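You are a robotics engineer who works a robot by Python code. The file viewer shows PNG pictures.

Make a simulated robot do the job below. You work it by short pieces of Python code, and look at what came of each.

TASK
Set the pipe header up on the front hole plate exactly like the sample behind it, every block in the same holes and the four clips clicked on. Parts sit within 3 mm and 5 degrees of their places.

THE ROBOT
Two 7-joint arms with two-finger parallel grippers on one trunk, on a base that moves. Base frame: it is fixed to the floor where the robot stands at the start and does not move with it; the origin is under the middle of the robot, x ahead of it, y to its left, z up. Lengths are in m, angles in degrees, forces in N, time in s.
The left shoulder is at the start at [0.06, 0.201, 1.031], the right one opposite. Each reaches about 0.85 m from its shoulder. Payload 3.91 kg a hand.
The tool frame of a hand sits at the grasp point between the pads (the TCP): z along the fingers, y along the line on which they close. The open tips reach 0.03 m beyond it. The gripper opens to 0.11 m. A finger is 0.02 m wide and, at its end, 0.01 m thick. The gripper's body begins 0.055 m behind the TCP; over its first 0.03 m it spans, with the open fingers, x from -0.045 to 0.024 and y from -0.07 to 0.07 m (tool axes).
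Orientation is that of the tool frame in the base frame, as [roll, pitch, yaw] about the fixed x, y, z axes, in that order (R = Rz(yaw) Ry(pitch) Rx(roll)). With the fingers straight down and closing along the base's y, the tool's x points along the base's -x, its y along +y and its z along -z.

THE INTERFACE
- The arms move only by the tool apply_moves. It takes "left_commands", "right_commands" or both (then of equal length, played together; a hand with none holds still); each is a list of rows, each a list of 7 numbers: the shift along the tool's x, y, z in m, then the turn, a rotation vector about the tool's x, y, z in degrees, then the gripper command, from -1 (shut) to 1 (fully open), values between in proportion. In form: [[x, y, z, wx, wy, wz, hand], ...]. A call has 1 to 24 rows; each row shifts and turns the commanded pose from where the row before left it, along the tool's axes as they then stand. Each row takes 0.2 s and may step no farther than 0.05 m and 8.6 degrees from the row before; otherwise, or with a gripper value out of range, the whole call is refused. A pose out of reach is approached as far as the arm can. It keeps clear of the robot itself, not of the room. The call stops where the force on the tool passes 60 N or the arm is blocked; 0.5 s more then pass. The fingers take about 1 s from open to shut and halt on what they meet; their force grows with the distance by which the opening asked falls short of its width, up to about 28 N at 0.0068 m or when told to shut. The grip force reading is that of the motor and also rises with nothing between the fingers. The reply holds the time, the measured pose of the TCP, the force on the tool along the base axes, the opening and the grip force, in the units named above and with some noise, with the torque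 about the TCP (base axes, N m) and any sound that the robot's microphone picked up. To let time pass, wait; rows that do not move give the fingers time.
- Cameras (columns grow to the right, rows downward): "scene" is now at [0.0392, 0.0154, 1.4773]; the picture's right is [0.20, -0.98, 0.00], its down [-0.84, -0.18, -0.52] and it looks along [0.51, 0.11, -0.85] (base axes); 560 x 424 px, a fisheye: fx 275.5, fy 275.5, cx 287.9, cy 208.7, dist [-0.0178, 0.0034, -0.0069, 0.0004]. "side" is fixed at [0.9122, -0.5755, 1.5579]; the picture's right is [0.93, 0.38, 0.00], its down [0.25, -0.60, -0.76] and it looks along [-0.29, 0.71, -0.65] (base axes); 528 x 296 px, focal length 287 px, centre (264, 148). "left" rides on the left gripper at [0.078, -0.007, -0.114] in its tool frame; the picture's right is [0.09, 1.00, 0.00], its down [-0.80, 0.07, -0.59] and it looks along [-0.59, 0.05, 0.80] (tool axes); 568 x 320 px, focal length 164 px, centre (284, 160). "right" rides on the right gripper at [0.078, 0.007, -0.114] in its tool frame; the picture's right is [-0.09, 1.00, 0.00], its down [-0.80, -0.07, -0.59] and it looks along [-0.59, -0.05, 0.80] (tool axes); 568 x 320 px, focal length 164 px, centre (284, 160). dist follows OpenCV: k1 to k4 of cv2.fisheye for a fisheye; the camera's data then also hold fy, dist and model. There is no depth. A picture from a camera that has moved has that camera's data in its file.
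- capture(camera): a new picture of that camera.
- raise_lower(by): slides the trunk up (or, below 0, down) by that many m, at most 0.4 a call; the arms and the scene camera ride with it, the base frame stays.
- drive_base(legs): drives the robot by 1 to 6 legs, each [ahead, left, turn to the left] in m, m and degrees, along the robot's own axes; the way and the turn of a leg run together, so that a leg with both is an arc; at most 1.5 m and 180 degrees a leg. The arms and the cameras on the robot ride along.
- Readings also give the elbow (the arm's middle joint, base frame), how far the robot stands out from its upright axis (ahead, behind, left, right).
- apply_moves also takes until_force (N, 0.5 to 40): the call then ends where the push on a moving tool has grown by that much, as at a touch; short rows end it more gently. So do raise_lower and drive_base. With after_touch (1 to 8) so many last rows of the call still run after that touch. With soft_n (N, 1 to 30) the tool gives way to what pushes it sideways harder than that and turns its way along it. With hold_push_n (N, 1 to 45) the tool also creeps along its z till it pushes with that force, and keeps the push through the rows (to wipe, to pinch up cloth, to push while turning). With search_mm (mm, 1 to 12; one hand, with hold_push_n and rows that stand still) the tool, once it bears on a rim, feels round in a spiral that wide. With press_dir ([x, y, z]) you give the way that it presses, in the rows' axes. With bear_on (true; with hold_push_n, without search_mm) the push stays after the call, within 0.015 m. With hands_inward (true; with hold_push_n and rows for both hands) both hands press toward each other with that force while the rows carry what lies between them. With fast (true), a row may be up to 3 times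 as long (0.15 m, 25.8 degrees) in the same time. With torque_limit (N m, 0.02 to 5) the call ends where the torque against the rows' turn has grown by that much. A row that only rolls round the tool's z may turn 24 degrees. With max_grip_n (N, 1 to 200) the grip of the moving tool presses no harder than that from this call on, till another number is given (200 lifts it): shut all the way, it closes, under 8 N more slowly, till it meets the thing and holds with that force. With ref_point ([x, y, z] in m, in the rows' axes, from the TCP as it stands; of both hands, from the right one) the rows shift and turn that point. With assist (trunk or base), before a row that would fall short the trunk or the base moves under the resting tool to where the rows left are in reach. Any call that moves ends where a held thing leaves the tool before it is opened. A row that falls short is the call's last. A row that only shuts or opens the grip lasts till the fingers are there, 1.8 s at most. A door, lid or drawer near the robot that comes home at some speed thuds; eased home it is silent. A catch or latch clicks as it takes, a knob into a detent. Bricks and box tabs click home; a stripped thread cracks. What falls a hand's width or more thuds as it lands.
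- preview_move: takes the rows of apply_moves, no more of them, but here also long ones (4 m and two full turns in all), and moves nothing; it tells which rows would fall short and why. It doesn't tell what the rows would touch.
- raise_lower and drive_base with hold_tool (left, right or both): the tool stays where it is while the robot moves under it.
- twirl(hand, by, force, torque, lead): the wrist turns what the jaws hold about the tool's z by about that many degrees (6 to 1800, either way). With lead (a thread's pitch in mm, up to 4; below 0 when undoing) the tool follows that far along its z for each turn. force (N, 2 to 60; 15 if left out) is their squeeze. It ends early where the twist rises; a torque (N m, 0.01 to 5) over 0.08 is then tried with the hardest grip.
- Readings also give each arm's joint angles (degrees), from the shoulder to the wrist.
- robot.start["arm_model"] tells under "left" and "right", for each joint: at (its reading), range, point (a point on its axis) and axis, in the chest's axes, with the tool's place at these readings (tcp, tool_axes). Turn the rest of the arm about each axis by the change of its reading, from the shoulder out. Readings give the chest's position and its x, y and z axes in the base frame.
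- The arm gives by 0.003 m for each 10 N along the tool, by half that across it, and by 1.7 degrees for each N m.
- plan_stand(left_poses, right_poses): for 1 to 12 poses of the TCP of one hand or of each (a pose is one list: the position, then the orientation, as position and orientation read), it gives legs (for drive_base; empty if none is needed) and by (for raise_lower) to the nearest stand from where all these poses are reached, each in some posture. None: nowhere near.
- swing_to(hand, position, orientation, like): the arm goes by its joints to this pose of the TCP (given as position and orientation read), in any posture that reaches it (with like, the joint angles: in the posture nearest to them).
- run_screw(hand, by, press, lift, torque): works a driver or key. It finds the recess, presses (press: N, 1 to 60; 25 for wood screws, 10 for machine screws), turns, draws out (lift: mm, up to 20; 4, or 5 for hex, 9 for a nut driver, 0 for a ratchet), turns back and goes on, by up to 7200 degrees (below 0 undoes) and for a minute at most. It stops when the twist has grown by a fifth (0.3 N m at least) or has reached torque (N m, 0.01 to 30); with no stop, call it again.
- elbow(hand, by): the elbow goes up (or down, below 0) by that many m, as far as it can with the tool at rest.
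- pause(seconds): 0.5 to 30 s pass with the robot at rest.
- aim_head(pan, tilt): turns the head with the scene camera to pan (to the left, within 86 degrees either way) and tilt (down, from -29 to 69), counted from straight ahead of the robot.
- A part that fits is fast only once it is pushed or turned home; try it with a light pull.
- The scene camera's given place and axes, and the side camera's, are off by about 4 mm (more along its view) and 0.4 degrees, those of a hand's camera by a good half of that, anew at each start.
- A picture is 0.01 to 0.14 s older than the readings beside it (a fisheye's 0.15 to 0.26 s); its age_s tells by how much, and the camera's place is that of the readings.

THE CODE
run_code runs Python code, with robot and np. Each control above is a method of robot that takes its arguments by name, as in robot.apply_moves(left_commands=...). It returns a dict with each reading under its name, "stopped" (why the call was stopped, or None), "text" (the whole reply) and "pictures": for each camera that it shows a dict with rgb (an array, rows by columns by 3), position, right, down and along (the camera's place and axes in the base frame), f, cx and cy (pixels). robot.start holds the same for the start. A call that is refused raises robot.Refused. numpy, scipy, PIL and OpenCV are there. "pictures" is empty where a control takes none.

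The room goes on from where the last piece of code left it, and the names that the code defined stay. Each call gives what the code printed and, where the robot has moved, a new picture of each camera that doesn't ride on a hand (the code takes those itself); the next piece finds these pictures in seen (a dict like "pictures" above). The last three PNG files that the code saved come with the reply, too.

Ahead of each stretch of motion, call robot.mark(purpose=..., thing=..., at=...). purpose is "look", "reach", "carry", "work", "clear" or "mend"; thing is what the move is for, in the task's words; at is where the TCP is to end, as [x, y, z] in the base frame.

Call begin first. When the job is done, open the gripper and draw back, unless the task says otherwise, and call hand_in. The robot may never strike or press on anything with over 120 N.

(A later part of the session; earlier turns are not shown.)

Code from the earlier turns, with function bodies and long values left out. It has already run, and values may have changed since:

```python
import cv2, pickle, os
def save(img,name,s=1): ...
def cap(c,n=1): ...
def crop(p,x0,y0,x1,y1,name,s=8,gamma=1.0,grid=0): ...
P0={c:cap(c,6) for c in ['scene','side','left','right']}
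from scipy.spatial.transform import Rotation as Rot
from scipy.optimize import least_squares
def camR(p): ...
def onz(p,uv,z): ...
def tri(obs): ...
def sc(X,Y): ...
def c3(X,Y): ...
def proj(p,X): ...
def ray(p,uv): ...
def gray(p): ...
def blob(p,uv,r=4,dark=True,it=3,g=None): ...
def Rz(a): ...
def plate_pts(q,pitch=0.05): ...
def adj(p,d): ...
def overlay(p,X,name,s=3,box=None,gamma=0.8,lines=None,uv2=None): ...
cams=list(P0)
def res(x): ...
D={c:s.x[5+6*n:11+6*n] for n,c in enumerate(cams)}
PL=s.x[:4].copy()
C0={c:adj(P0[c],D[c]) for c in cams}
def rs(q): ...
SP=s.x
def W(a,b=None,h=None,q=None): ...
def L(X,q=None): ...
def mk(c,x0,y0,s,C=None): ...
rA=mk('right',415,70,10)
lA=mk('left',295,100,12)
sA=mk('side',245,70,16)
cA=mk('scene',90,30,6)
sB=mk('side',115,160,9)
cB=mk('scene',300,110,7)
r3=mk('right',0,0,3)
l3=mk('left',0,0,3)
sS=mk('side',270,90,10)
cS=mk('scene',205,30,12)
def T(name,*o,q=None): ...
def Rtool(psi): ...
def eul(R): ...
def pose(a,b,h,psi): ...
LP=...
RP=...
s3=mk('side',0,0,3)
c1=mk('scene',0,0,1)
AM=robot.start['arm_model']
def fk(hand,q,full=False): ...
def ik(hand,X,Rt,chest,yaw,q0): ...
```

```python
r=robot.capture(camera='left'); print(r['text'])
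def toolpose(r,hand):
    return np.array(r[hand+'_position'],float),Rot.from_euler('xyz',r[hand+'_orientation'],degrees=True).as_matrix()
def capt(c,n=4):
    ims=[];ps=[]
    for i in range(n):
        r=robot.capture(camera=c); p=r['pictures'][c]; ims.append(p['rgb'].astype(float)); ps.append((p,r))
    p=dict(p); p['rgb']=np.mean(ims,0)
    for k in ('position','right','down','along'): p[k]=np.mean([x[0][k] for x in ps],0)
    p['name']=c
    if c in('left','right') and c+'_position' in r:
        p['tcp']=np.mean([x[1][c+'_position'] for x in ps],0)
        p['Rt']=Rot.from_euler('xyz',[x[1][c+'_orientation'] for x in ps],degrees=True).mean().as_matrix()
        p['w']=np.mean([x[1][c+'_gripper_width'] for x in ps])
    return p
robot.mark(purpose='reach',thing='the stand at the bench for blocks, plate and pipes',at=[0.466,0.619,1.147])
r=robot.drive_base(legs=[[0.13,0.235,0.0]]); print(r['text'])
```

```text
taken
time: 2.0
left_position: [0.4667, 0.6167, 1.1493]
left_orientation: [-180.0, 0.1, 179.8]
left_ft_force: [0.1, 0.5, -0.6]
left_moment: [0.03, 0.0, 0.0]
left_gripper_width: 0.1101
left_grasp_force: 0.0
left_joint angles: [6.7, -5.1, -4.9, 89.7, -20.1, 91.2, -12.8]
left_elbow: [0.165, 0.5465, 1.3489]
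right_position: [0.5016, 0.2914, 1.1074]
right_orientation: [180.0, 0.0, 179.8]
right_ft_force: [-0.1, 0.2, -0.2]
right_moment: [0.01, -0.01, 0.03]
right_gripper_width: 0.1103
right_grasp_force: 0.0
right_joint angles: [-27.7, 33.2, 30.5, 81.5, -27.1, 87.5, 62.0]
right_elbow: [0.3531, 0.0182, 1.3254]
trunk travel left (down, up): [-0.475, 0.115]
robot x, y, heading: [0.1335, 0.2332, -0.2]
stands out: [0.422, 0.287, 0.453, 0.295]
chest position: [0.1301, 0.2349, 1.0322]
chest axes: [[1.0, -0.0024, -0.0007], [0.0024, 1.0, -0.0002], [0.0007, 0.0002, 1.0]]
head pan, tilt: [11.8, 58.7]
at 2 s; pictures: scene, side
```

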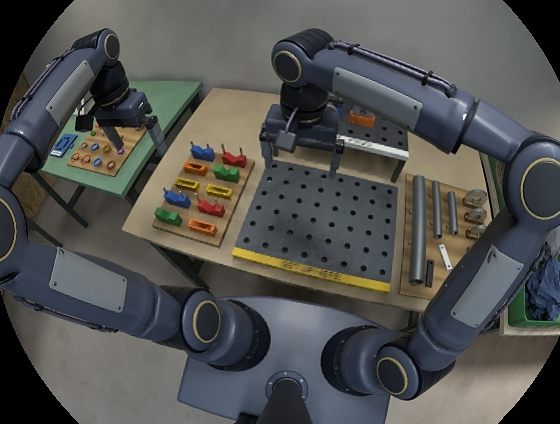

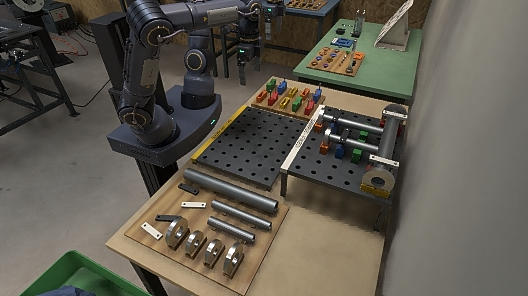

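```python
for i in range(4):
    r=robot.capture(camera='left'); p=r['pictures']['left']; print(p['position'],p['right'],p['along'],list(r.keys()))
P1={c:cap(c,6) for c in ['scene','side','left','right']}
pickle.dump(P1,open('P1.pkl','wb'))
C1={c:adj(P1[c],D[c]) for c in cams}
overlay(C1['right'],plate_pts(PL),'a.png',3)
overlay(C1['left'],plate_pts(PL),'b.png',3)
overlay(C1['scene'],plate_pts(PL),'c.png',6,(140,125,410,295))
```

```text
[0.3907 0.61   1.2635] [-0.0839  0.9964 -0.0002] [ 0.5921  0.0497 -0.8044] ['stopped', 'text', 'taken', 'pictures']
[0.3907 0.61   1.2635] [-0.0839  0.9964 -0.0002] [ 0.5921  0.0497 -0.8044] ['stopped', 'text', 'taken', 'pictures']
[0.3907 0.61   1.2635] [-0.0839  0.9964 -0.0002] [ 0.5921  0.0497 -0.8044] ['stopped', 'text', 'taken', 'pictures']
[0.3907 0.61   1.2635] [-0.0839  0.9964 -0.0002] [ 0.5921  0.0497 -0.8044] ['stopped', 'text', 'taken', 'pictures']
at 2 s; pictures: a.png, b.png, c.png
```

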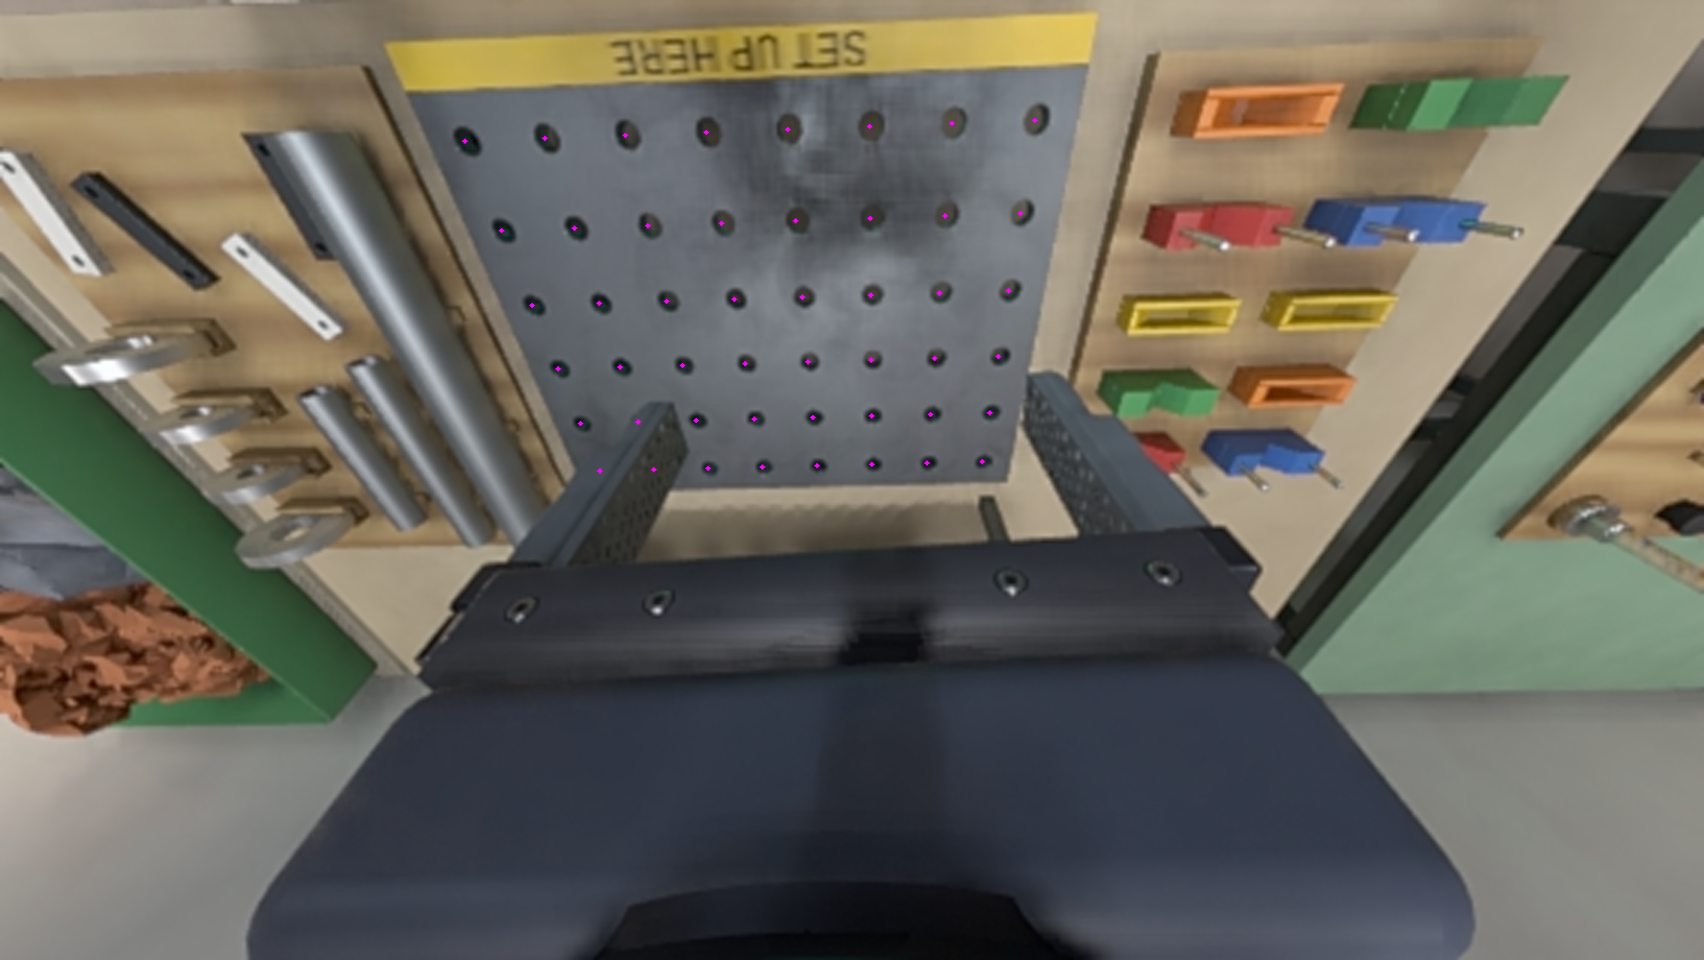

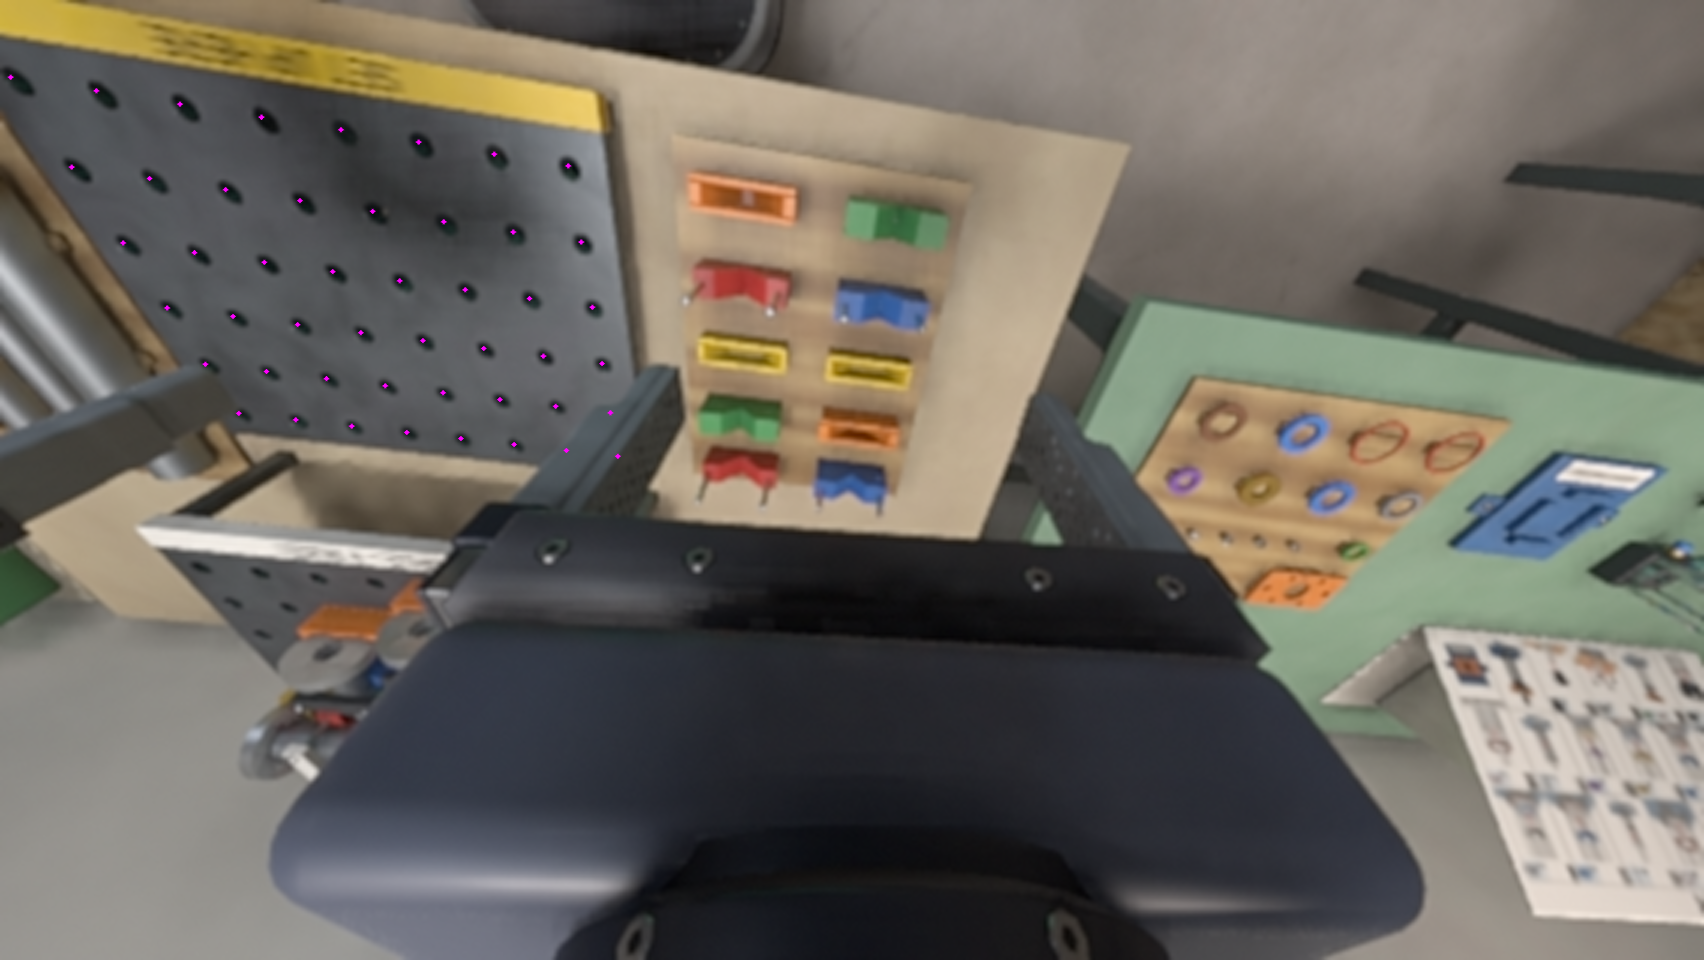

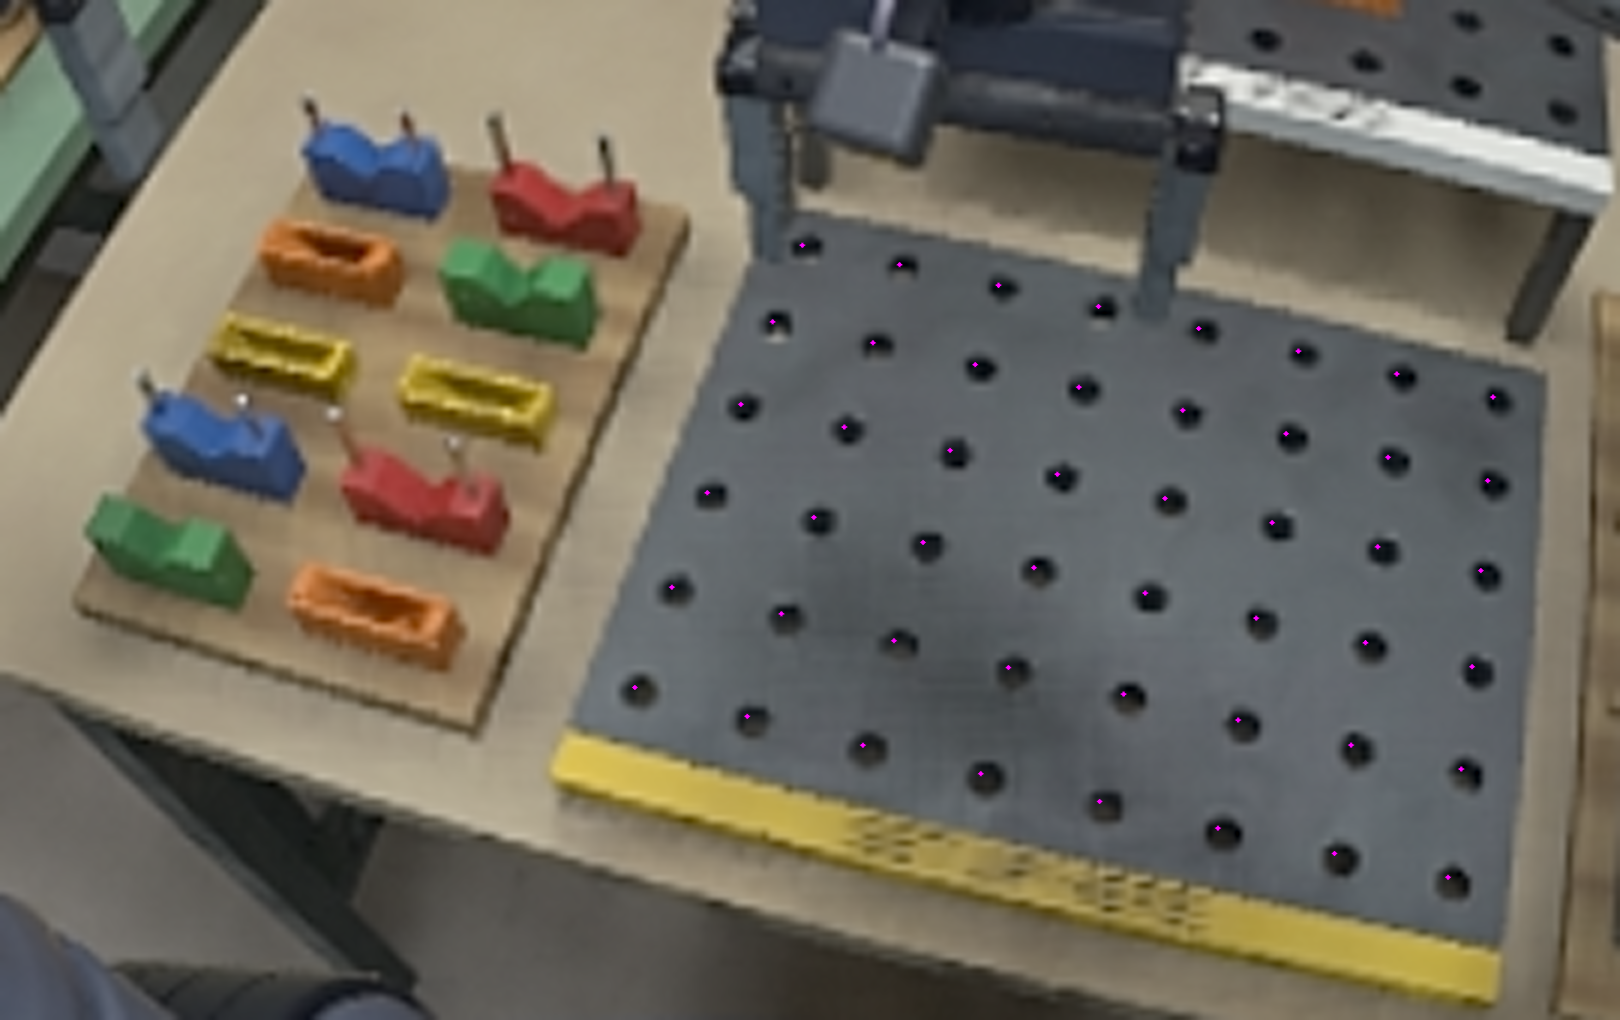

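```python
HOLES=np.array([[i*.05,j*.05,0] for i in range(6) for j in range(8)])
def find_holes(p,tol=3.0,skip=(),q=None):
    q=PL if q is None else q
    X=plate_pts(q); uv=proj(p,X); g=gray(p); o=[]
    c=(X-p['position'])@camR(p)
    for k in range(48):
        if k in skip or c[k,2]<0.02: continue
        th=np.linspace(0,2*np.pi,16,endpoint=False)
        ring=X[k]+0.007*np.c_[np.cos(th),np.sin(th),0*th]
        rr=np.linalg.norm(proj(p,ring)-uv[k],axis=1).max()
        if rr>14: continue
        b,s=blob(p,uv[k],int(np.ceil(rr+1.5)),g=g,it=5)
        if b is not None and s>4.5 and np.linalg.norm(b-uv[k])<tol: o.append((k,b))
    return o
def pnp(p,o,q=None,prior=(0.01,1.0)):
    X=plate_pts(PL if q is None else q)[[k for k,b in o]]; U=np.array([b for k,b in o])
    f=lambda d:np.r_[(proj(adj(p,d),X)-U).ravel()/0.15,d[:3]/prior[0],d[3:]/prior[1]]
    s=least_squares(f,np.zeros(6),loss='cauchy',x_scale=[.001]*3+[.1]*3)
    e=np.linalg.norm(proj(adj(p,s.x),X)-U,axis=1)
    return s.x,np.median(e)
for c in cams:
    for P_,C_ in ((P0,C0),(P1,C1)):
        o=find_holes(C_[c]); d,e=pnp(P_[c],o)
        pa=adj(P_[c],d)
        print(c,len(o),'world dpos',np.round((pa['position']-P_[c]['position'])*1000,1),'world drot',np.round(camR(P_[c])@d[3:],2),round(e,2))
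```

```text
scene 41 world dpos [ 3.  -4.5  3.1] world drot [ 0.23 -0.   -0.02] 0.11
scene 48 world dpos [5.4 2.3 2.7] world drot [-0.1   0.04 -0.07] 0.15
side 37 world dpos [-0.7 -2.4  2.9] world drot [-0.07 -0.18  0.07] 0.1
side 34 world dpos [-2.2 -3.   2.6] world drot [-0.04 -0.23  0.  ] 0.1
left 26 world dpos [0.8 0.1 0.9] world drot [-0.05  0.01 -0.15] 0.07
left 41 world dpos [0.1 0.5 2.7] world drot [-0.11  0.14 -0.18] 0.11
right 31 world dpos [-1.3  1.4 -2.1] world drot [-0.01  0.13  0.19] 0.06
right 41 world dpos [-1.7  1.5 -2.9] world drot [-0.22  0.07  0.09] 0.08
at 2 s; pictures: none, as the robot has not moved
```

```python
for i in range(2):
    r=robot.pause(seconds=0.5); p=robot.capture(camera='left')['pictures']['left']; p2=robot.capture(camera='right')['pictures']['right']
    print(r['left_position'],r['left_orientation'],p['position'],p['right'],p['along'],r['right_position'],p2['position'])
crop(P1['right'],360,10,540,175,'a.png',8,0.8,10)
crop(P1['left'],215,40,335,180,'b.png',9,0.8,10)
crop(P1['right'],0,20,200,200,'c.png',7,0.8,10)
```

```text
[0.4679, 0.6201, 1.1477] [-179.9, 0.0, 179.9] [0.3903 0.6127 1.2638] [-0.0838  0.9965  0.0001] [ 0.5892  0.0496 -0.8065] [0.5033, 0.294, 1.1067] [0.4274 0.2995 1.2217]
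[0.4682, 0.6185, 1.1486] [-179.9, 0.0, 179.9] [0.3894 0.6117 1.2625] [-0.0863  0.9962 -0.0024] [ 0.5917  0.0493 -0.8047] [0.5033, 0.2938, 1.1067] [0.4274 0.2993 1.2217]
at 3 s; pictures: scene, side, a.png, b.png, c.png
```

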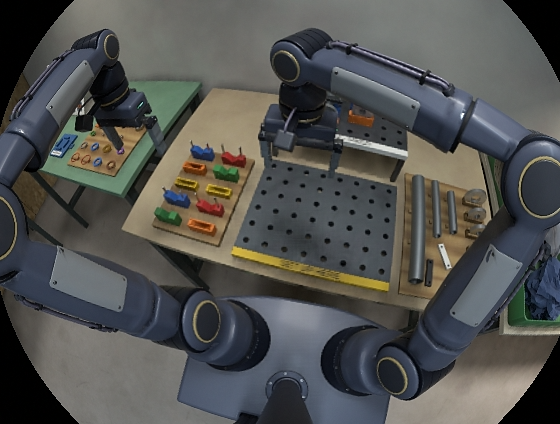

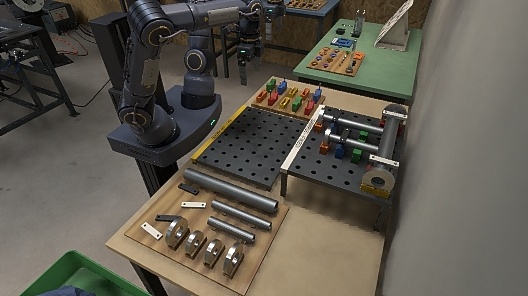

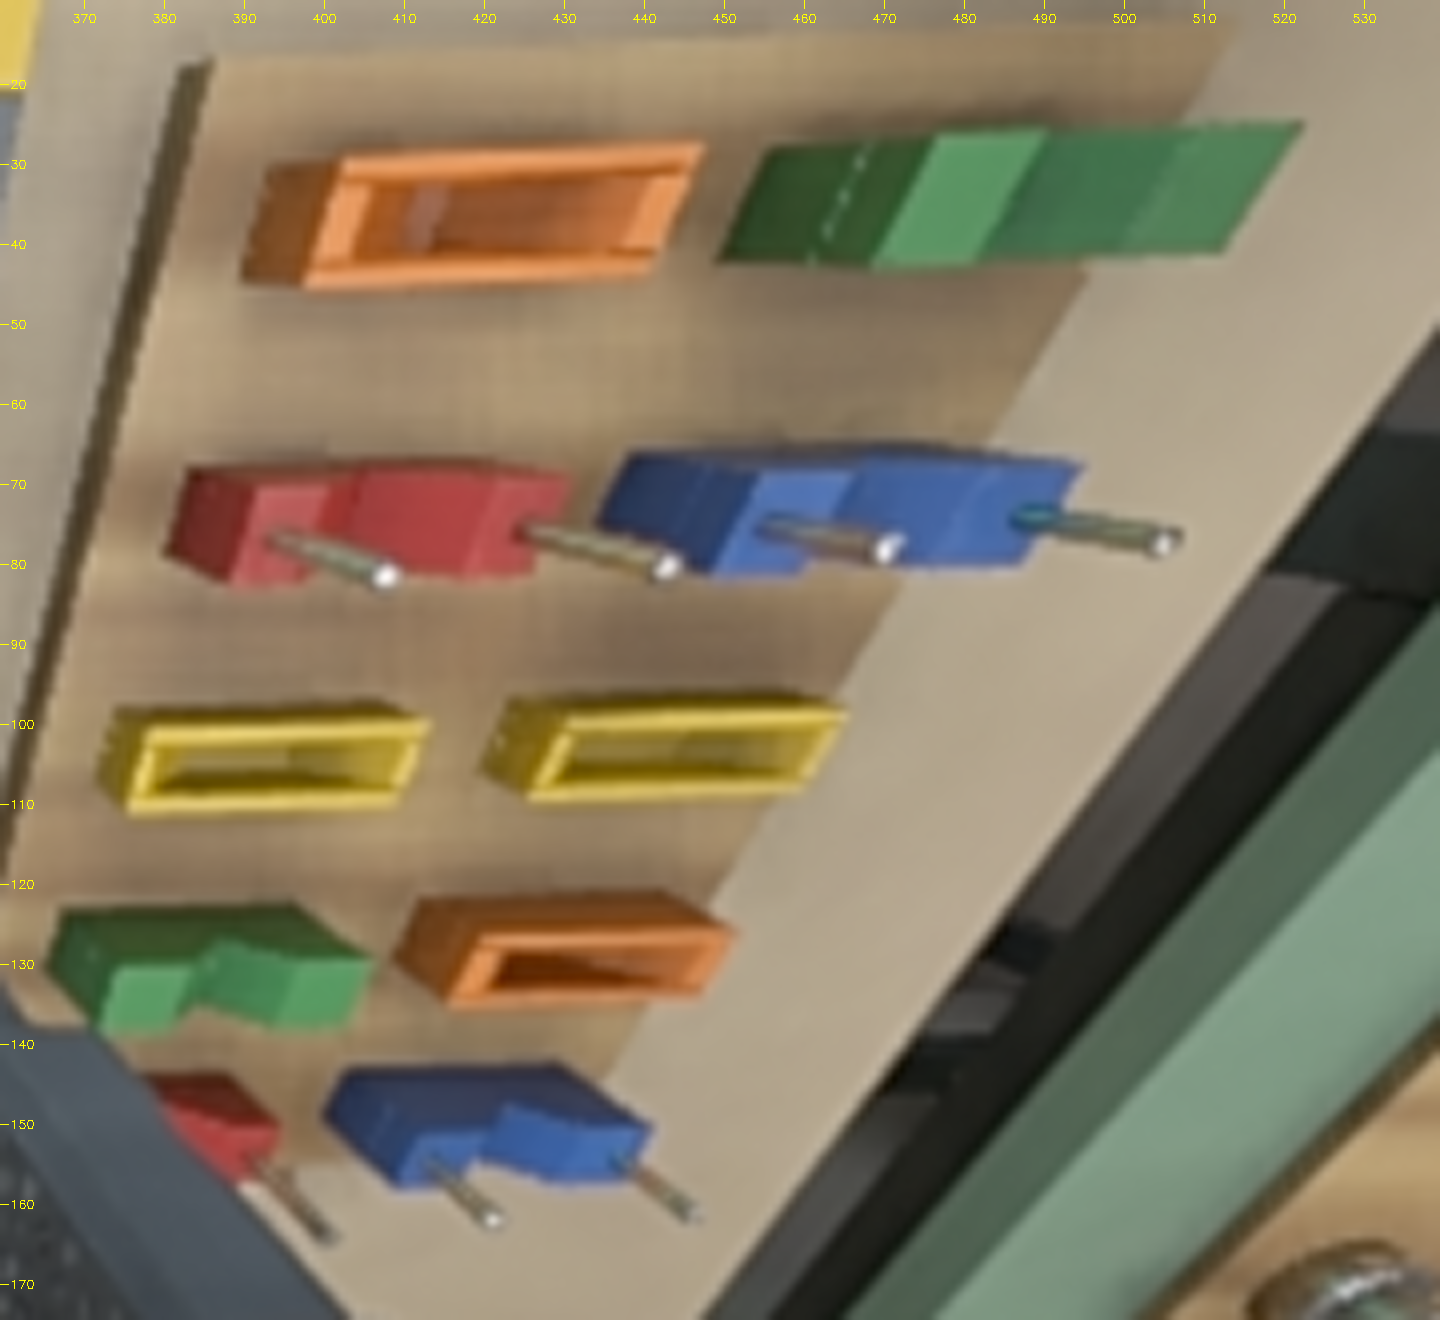

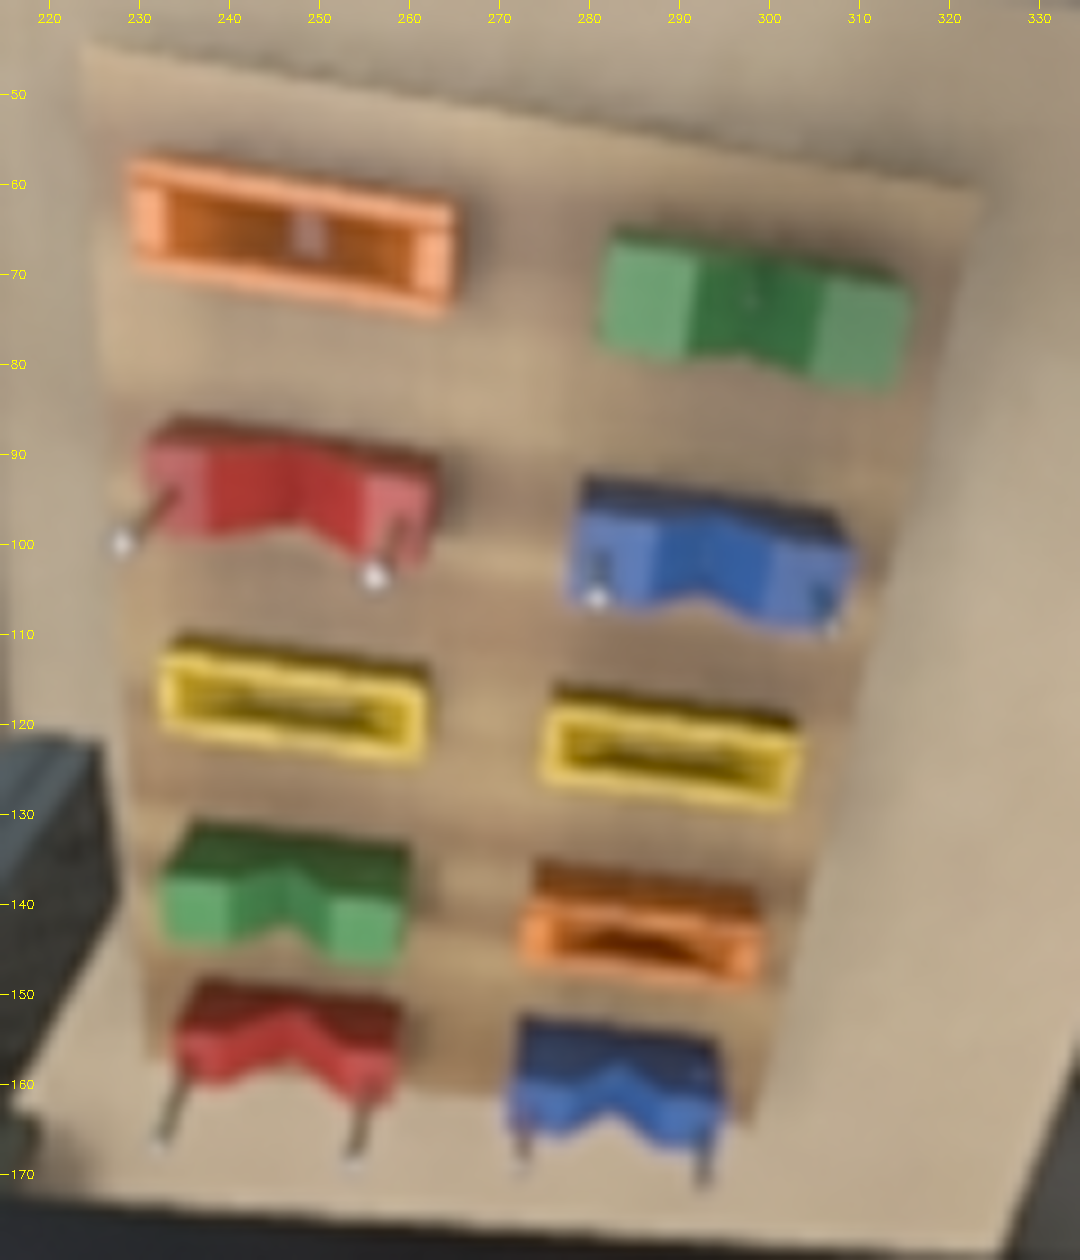

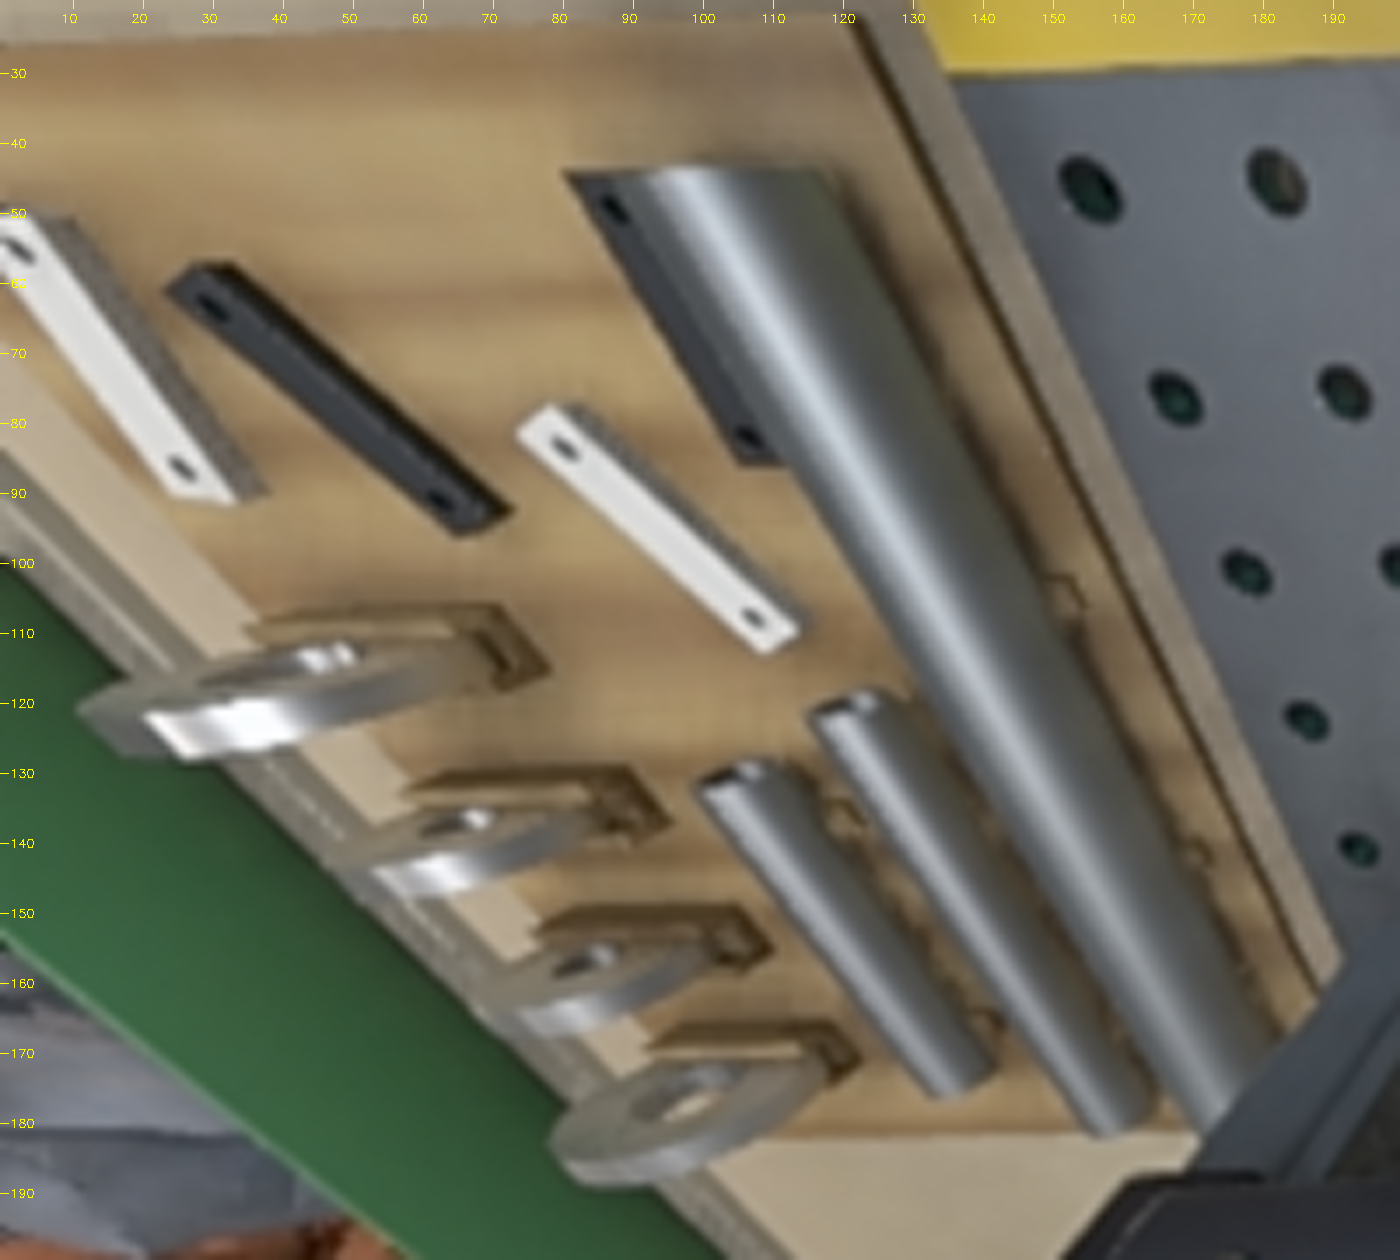

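```python
from scipy.ndimage import map_coordinates, gaussian_filter
from scipy.spatial import ConvexHull
def locate(p,c,tol=3.5,verbose=True):
    # picture with its pose refitted on the plate's holes, expressed in the PLATE frame
    pa=adj(p,D[c])
    for it in range(2):
        o=find_holes(pa,tol if it==0 else 1.5); d,e=pnp(pa,o); pa=adj(pa,d)
    if verbose: print(c,'holes',len(o),'err',round(e,2))
    return toplate(pa)
def toplate(p):
    q=dict(p); Rp=Rz(PL[3]); q['position']=L(p['position'])
    for k in('right','down','along'): q[k]=Rp.T@p[k]
    return q
V0={c:locate(P0[c],c) for c in cams}; V1={c:locate(P1[c],c) for c in cams}
def prism(prof,w):
    # profile in (x,z), counter-clockwise, extruded along y; edges with the normals of their two faces
    n=len(prof); E=[]; prof=np.array(prof,float)
    ns=[]
    for i in range(n):
        t=prof[(i+1)%n]-prof[i]; t/=np.linalg.norm(t); ns.append(np.array([t[1],0,-t[0]]))
    for i in range(n):
        a,b=prof[i],prof[(i+1)%n]
        for s in(-1,1): E.append((np.array([a[0],s*w/2,a[1]]),np.array([b[0],s*w/2,b[1]]),ns[i],np.array([0,s,0.])))
        E.append((np.array([a[0],-w/2,a[1]]),np.array([a[0],w/2,a[1]]),ns[i],ns[i-1]))
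    return E
def hull(prof,w): return np.array([[x,s*w/2,z] for x,z in prof for s in(-1,1)],float)
DIM={'R':dict(L=.074,w=.024,H=.039,v=.021,d=.019),'G':dict(L=.074,w=.024,H=.045,v=.015,d=.013),'B':dict(L=.074,w=.024,H=.045,v=.015,d=.013),'O':dict(L=.078,w=.022,H=.033),'Y':dict(L=.078,w=.022,H=.024)}
def blockmodel(d):
    l=d['L']/2;H=d['H']
    if 'v' in d:
        v=d['v'];z=H-d['d']
        return prism([(-l,0),(l,0),(l,H),(v,H),(0,z),(-v,H),(-l,H)],d['w']),[hull([(0,0),(s*l,0),(s*l,H),(s*v,H),(0,z)],d['w']) for s in(-1,1)]
    pr=[(-l,0),(l,0),(l,H),(-l,H)]
    return prism(pr,d['w']),[hull(pr,d['w'])]
def xf(model,t,R):
    E,Hs=model
    return [(R@a+t,R@b+t,R@n1,R@n2) for a,b,n1,n2 in E],[h@R.T+t for h in Hs]
def occluded(C,X,eqs,eps=0.0006):
    occ=np.zeros(len(X),bool); d=X-C
    for eq in eqs:
        num=-(eq[:,:3]@C+eq[:,3]+eps); den=d@eq[:,:3].T
        with np.errstate(divide='ignore',invalid='ignore'): t=num/den
        t0=np.where(den<0,t,-np.inf).max(1); t1=np.where(den>0,t,np.inf).min(1)
        occ|=(t0<t1)&(t0<1)&(t1>0)
    return occ
def edge_obs(p,E,eqs,rng=2.0,step=1.5,ming=5,mask=None):
    # list of (edge index, fraction, measured point, normal, strength)
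    img=gaussian_filter(p['rgb'],(0.5,0.5,0)); C=p['position']; out=[]; H,Wd=img.shape[:2]
    ss=np.arange(-rng-.5,rng+.51,0.125)
    for i,(a,b,n1,n2) in enumerate(E):
        m=(a+b)/2; v=(C-m)/np.linalg.norm(C-m); f1,f2=v@n1,v@n2
        if max(f1,f2)<0.02: continue
        if ((np.array([a,b])-C)@camR(p))[:,2].min()<0.02: continue
        ua,ub=proj(p,[a,b]); ln=np.linalg.norm(ub-ua)
        if ln<4 or ln>600: continue
        fr=np.linspace(1.5/ln,1-1.5/ln,max(1,int((ln-3)/step)+1)); X=a+fr[:,None]*(b-a)
        ok=~occluded(C,X,eqs); U=proj(p,X); t=(ub-ua)/ln; n=np.array([-t[1],t[0]])
        ok&=(U[:,0]>4)&(U[:,1]>4)&(U[:,0]<Wd-5)&(U[:,1]<H-5)
        for f,u in zip(fr[ok],U[ok]):
            if mask is not None and mask[int(u[1]),int(u[0])]: continue
            Q=u+ss[:,None]*n
            pr=np.mean([np.stack([map_coordinates(img[...,k],[Q[:,1]+o*t[1],Q[:,0]+o*t[0]],order=1) for k in range(3)],1) for o in(-.7,0,.7)],0)
            g=np.linalg.norm(pr[8:]-pr[:-8],axis=1); s2=ss[4:-4]
            g=gaussian_filter(g,2,mode='nearest')
            pk=[j for j in range(1,len(g)-1) if g[j]>=g[j-1] and g[j]>g[j+1] and g[j]>ming]
            if not pk: continue
            j=max(pk,key=lambda j:g[j]*np.exp(-(s2[j]/rng)**2))
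            den=g[j-1]-2*g[j]+g[j+1]; off=s2[j]+0.125*(0.5*(g[j-1]-g[j+1])/den if den else 0)
            out.append((i,f,u+off*n,n,g[j]))
    return out
def fit(views,build,x0,sig,rngs=(2.5,1.5,1.0),extra=None,masks=None,verbose=True,ming=5):
    # build(x) -> (edges,hulls); x scaled by sig, which is also its prior
    x0=np.array(x0,float); sig=np.array(sig,float); y=np.zeros(len(x0))
    for rng in rngs:
        E,Hs=build(x0+y*sig); eq0=[ConvexHull(h).equations for h in Hs]
        O=[]
        for k,p in enumerate(views):
            eqs=eq0+[ConvexHull(h).equations for h in (extra or [])+p.get('occ',[])]
            o=edge_obs(p,E,eqs,rng,mask=p.get('mask'),ming=ming)
            if o: O.append((p,np.array([z[0] for z in o]),np.array([z[1] for z in o]),np.array([z[2] for z in o]),np.array([z[3] for z in o]),np.sqrt(np.clip(np.array([z[4] for z in o])/25,0.1,1))))
        def f(y):
            E,_=build(x0+y*sig); A=np.array([e[0] for e in E]); B=np.array([e[1] for e in E])
            return np.concatenate([((proj(p,A[i]+fr[:,None]*(B[i]-A[i]))-u)*n).sum(1)*w/0.3 for p,i,fr,u,n,w in O]+[y])
        s=least_squares(f,y,loss='soft_l1',diff_step=None,max_nfev=15); y=s.x
    if verbose: print('edges',len(s.fun)-len(y),'median px',round(np.median(abs(s.fun[:-len(y)]))*0.3,2))
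    return x0+y*sig
def wire(p,E,Hs):
    eqs=[ConvexHull(h).equations for h in Hs]; out=[]
    for a,b,n1,n2 in E:
        v=p['position']-(a+b)/2
        if max(v@n1,v@n2)<=0: continue
        X=a+np.linspace(0,1,9)[:,None]*(b-a); ok=~occluded(p['position'],(X[1:]+X[:-1])/2,eqs)
        out+=[X[k:k+2] for k in range(8) if ok[k]]
    return out
RK=['O','G','R','B','Y','Y','G','O','R','B']
def rackbuild(x):
    E=[];Hs=[]; dims={k:dict(v) for k,v in DIM.items()}; n=21
    for k in 'RGBOY':
        for kk in DIM[k]: dims[k][kk]=x[n]; n+=1
    for i,k in enumerate(RK):
        e,h=xf(blockmodel(dims[k]),np.array([x[2*i],x[2*i+1],x[20]]),Rz(90)); E+=e;Hs+=h
    return E,Hs
x0=[v for i in range(10) for v in(0.06*(i//2)-0.001,0.473+0.11*(i%2))]+[-0.012]+[DIM[k][kk] for k in 'RGBOY' for kk in DIM[k]]
import time; t=time.time()
xr=fit([V1['right'],V1['left'],V1['scene'],V1['side'],V0['right']],rackbuild,x0,[0.003]*len(x0)); print(time.time()-t)
print(np.round(xr[:20].reshape(5,4)*1000,1),xr[20],np.round(xr[21:]*1000,1))
E,Hs=rackbuild(xr)
overlay(V1['right'],None,'a.png',8,(360,10,540,175),lines=wire(V1['right'],E,Hs))
overlay(V1['left'],None,'b.png',9,(215,40,335,180),lines=wire(V1['left'],E,Hs));
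```

```text
scene holes 41 err 0.11
side holes 37 err 0.1
left holes 26 err 0.07
right holes 31 err 0.06
scene holes 48 err 0.15
side holes 34 err 0.1
left holes 41 err 0.11
right holes 41 err 0.08
edges 2943 median px 0.17
7.472033500671387
[[ -0.7 475.2  -0.1 584.5]
 [ 59.8 475.   59.9 584.6]
 [118.3 475.4 118.3 585.5]
 [180.3 475.3 179.2 585. ]
 [240.2 475.4 240.1 585.2]] -0.011551230209767269 [71.5 21.6 34.6 19.9 20.  71.4 21.8 40.6 15.3 15.8 71.2 21.6 40.6 15.4 16.  74.4 21.2 27.8 75.  18.7 20.4]
at 3 s; pictures: a.png, b.png
```

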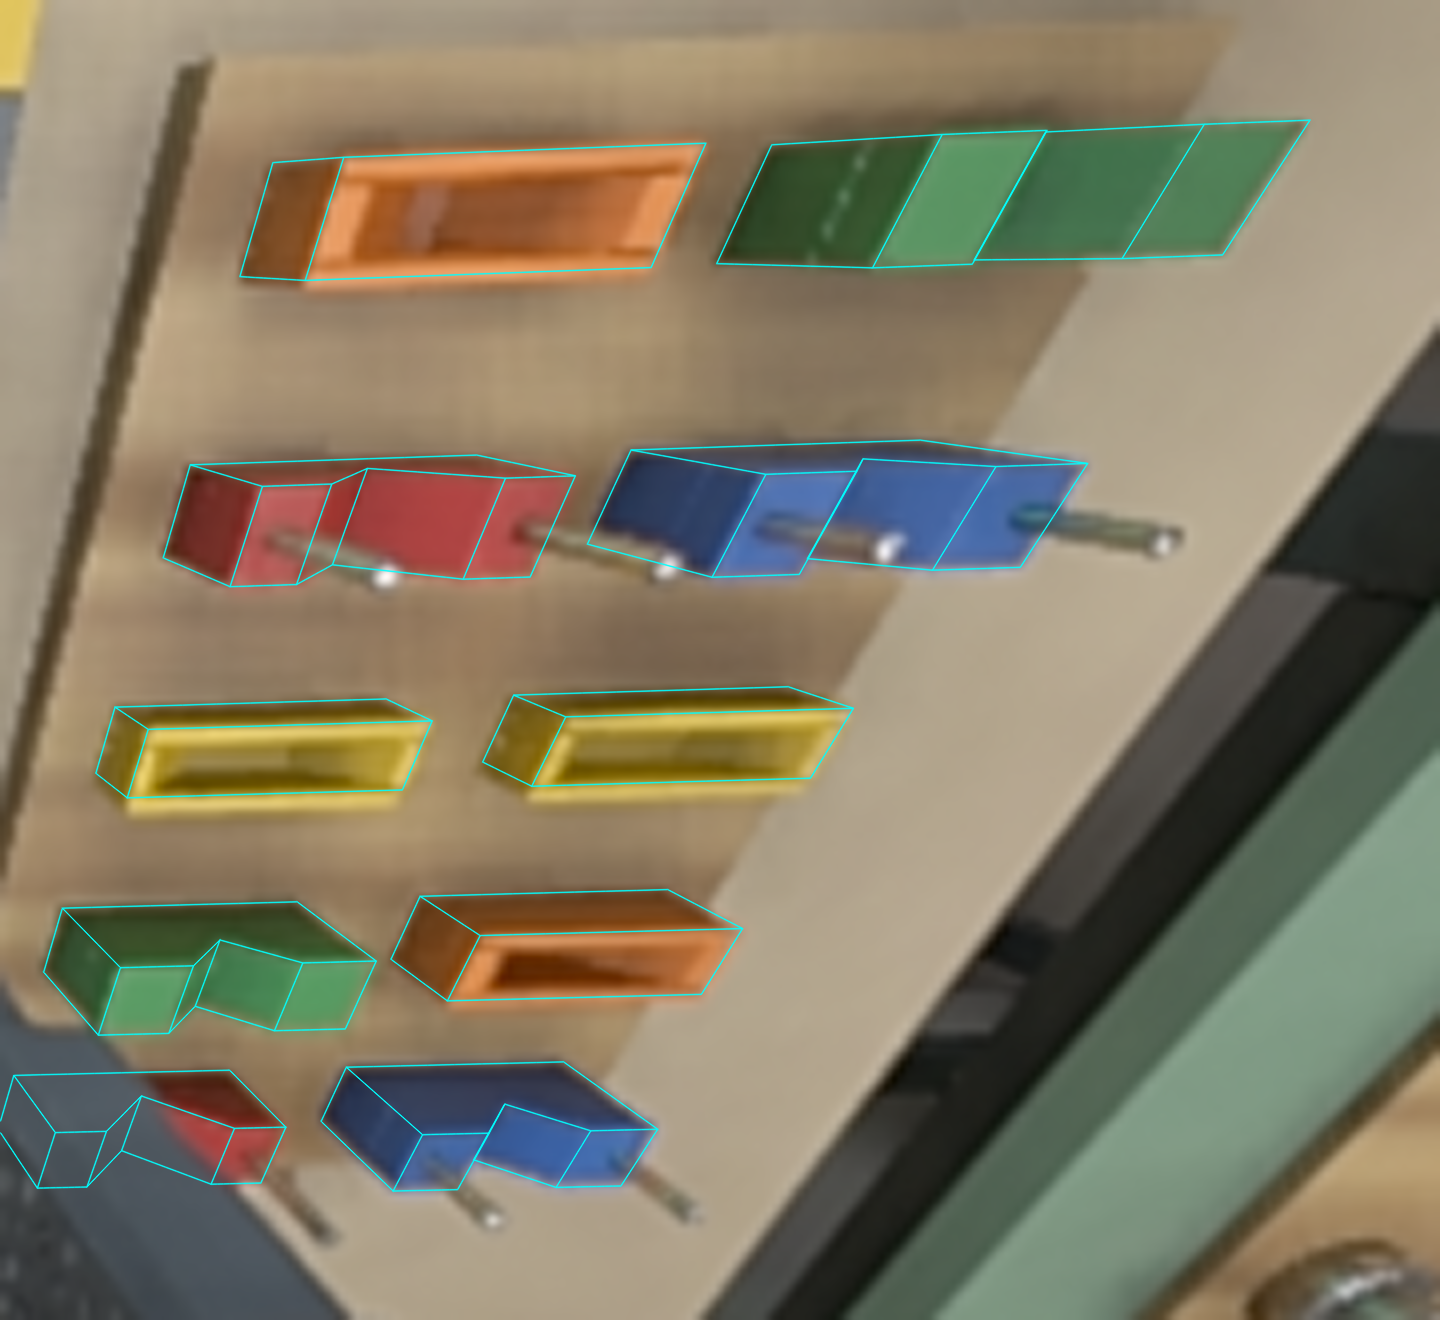

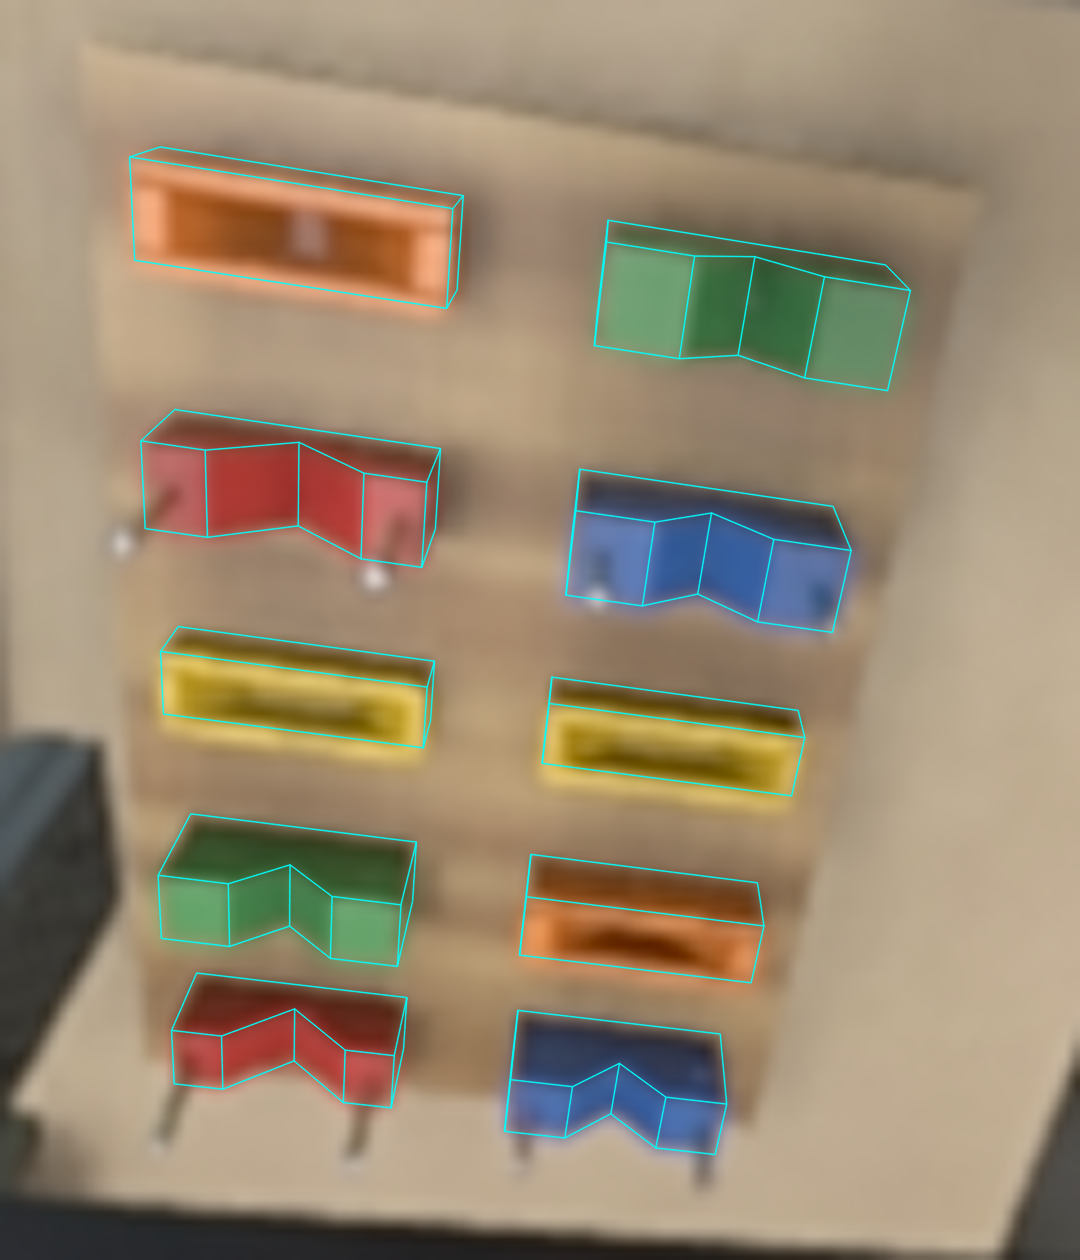

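```python
DIM={'R':dict(L=.0705,w=.0205,H=.0335,v=.020,d=.020),'G':dict(L=.0705,w=.0205,H=.0395,v=.0155,d=.0155),'B':dict(L=.0705,w=.0205,H=.0395,v=.0155,d=.0155),'O':dict(L=.074,w=.0225,H=.028),'Y':dict(L=.074,w=.0225,H=.0205)}
def mount(hand):
    s=-1 if hand=='left' else 1; t=np.radians(36.4)
    R=Rz(5*s)@np.array([[0,1,0],[-np.cos(t),0,-np.sin(t)],[-np.sin(t),0,np.cos(t)]]).T
    return np.array([0.0777,0.0068*s,-0.1143]),R
HE={h:mount(h) for h in('left','right')}
def intool(p,hand,he=None):
    t,R=he or HE[hand]; q=dict(p); q['position']=t; q['right'],q['down'],q['along']=R.T; q.pop('occ',None); return q
def boxmodel(x0,x1,y0,y1,z0,z1):
    pr=[(x0,z0),(x1,z0),(x1,z1),(x0,z1)]
    return xf((prism(pr,y1-y0),[hull(pr,y1-y0)]),np.array([0,(y0+y1)/2,0]),np.eye(3))
def fingers(w):
    E=[];Hs=[]
    for s in(-1,1):
        y=sorted([s*w/2,s*(w/2+.01)]); e,h=boxmodel(-.01,.01,y[0],y[1],-0.05,0.03); E+=e;Hs+=h
    return E,Hs
for h,n in(('left','a.png'),('right','b.png')):
    p=intool(P1[h],h); p['rgb']=(P0[h]['rgb']+P1[h]['rgb'])/2
    overlay(p,None,n,6,(150,110,430,215),0.6,lines=wire(p,*fingers(.11)))
    print(h,mount(h)[1].T)
```

```text
left [[ 0.0872  0.9962  0.    ]
 [-0.8018  0.0702 -0.5934]
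 [-0.5912  0.0517  0.8049]]
right [[-0.0872  0.9962  0.    ]
 [-0.8018 -0.0702 -0.5934]
 [-0.5912 -0.0517  0.8049]]
at 3 s; pictures: a.png, b.png
```

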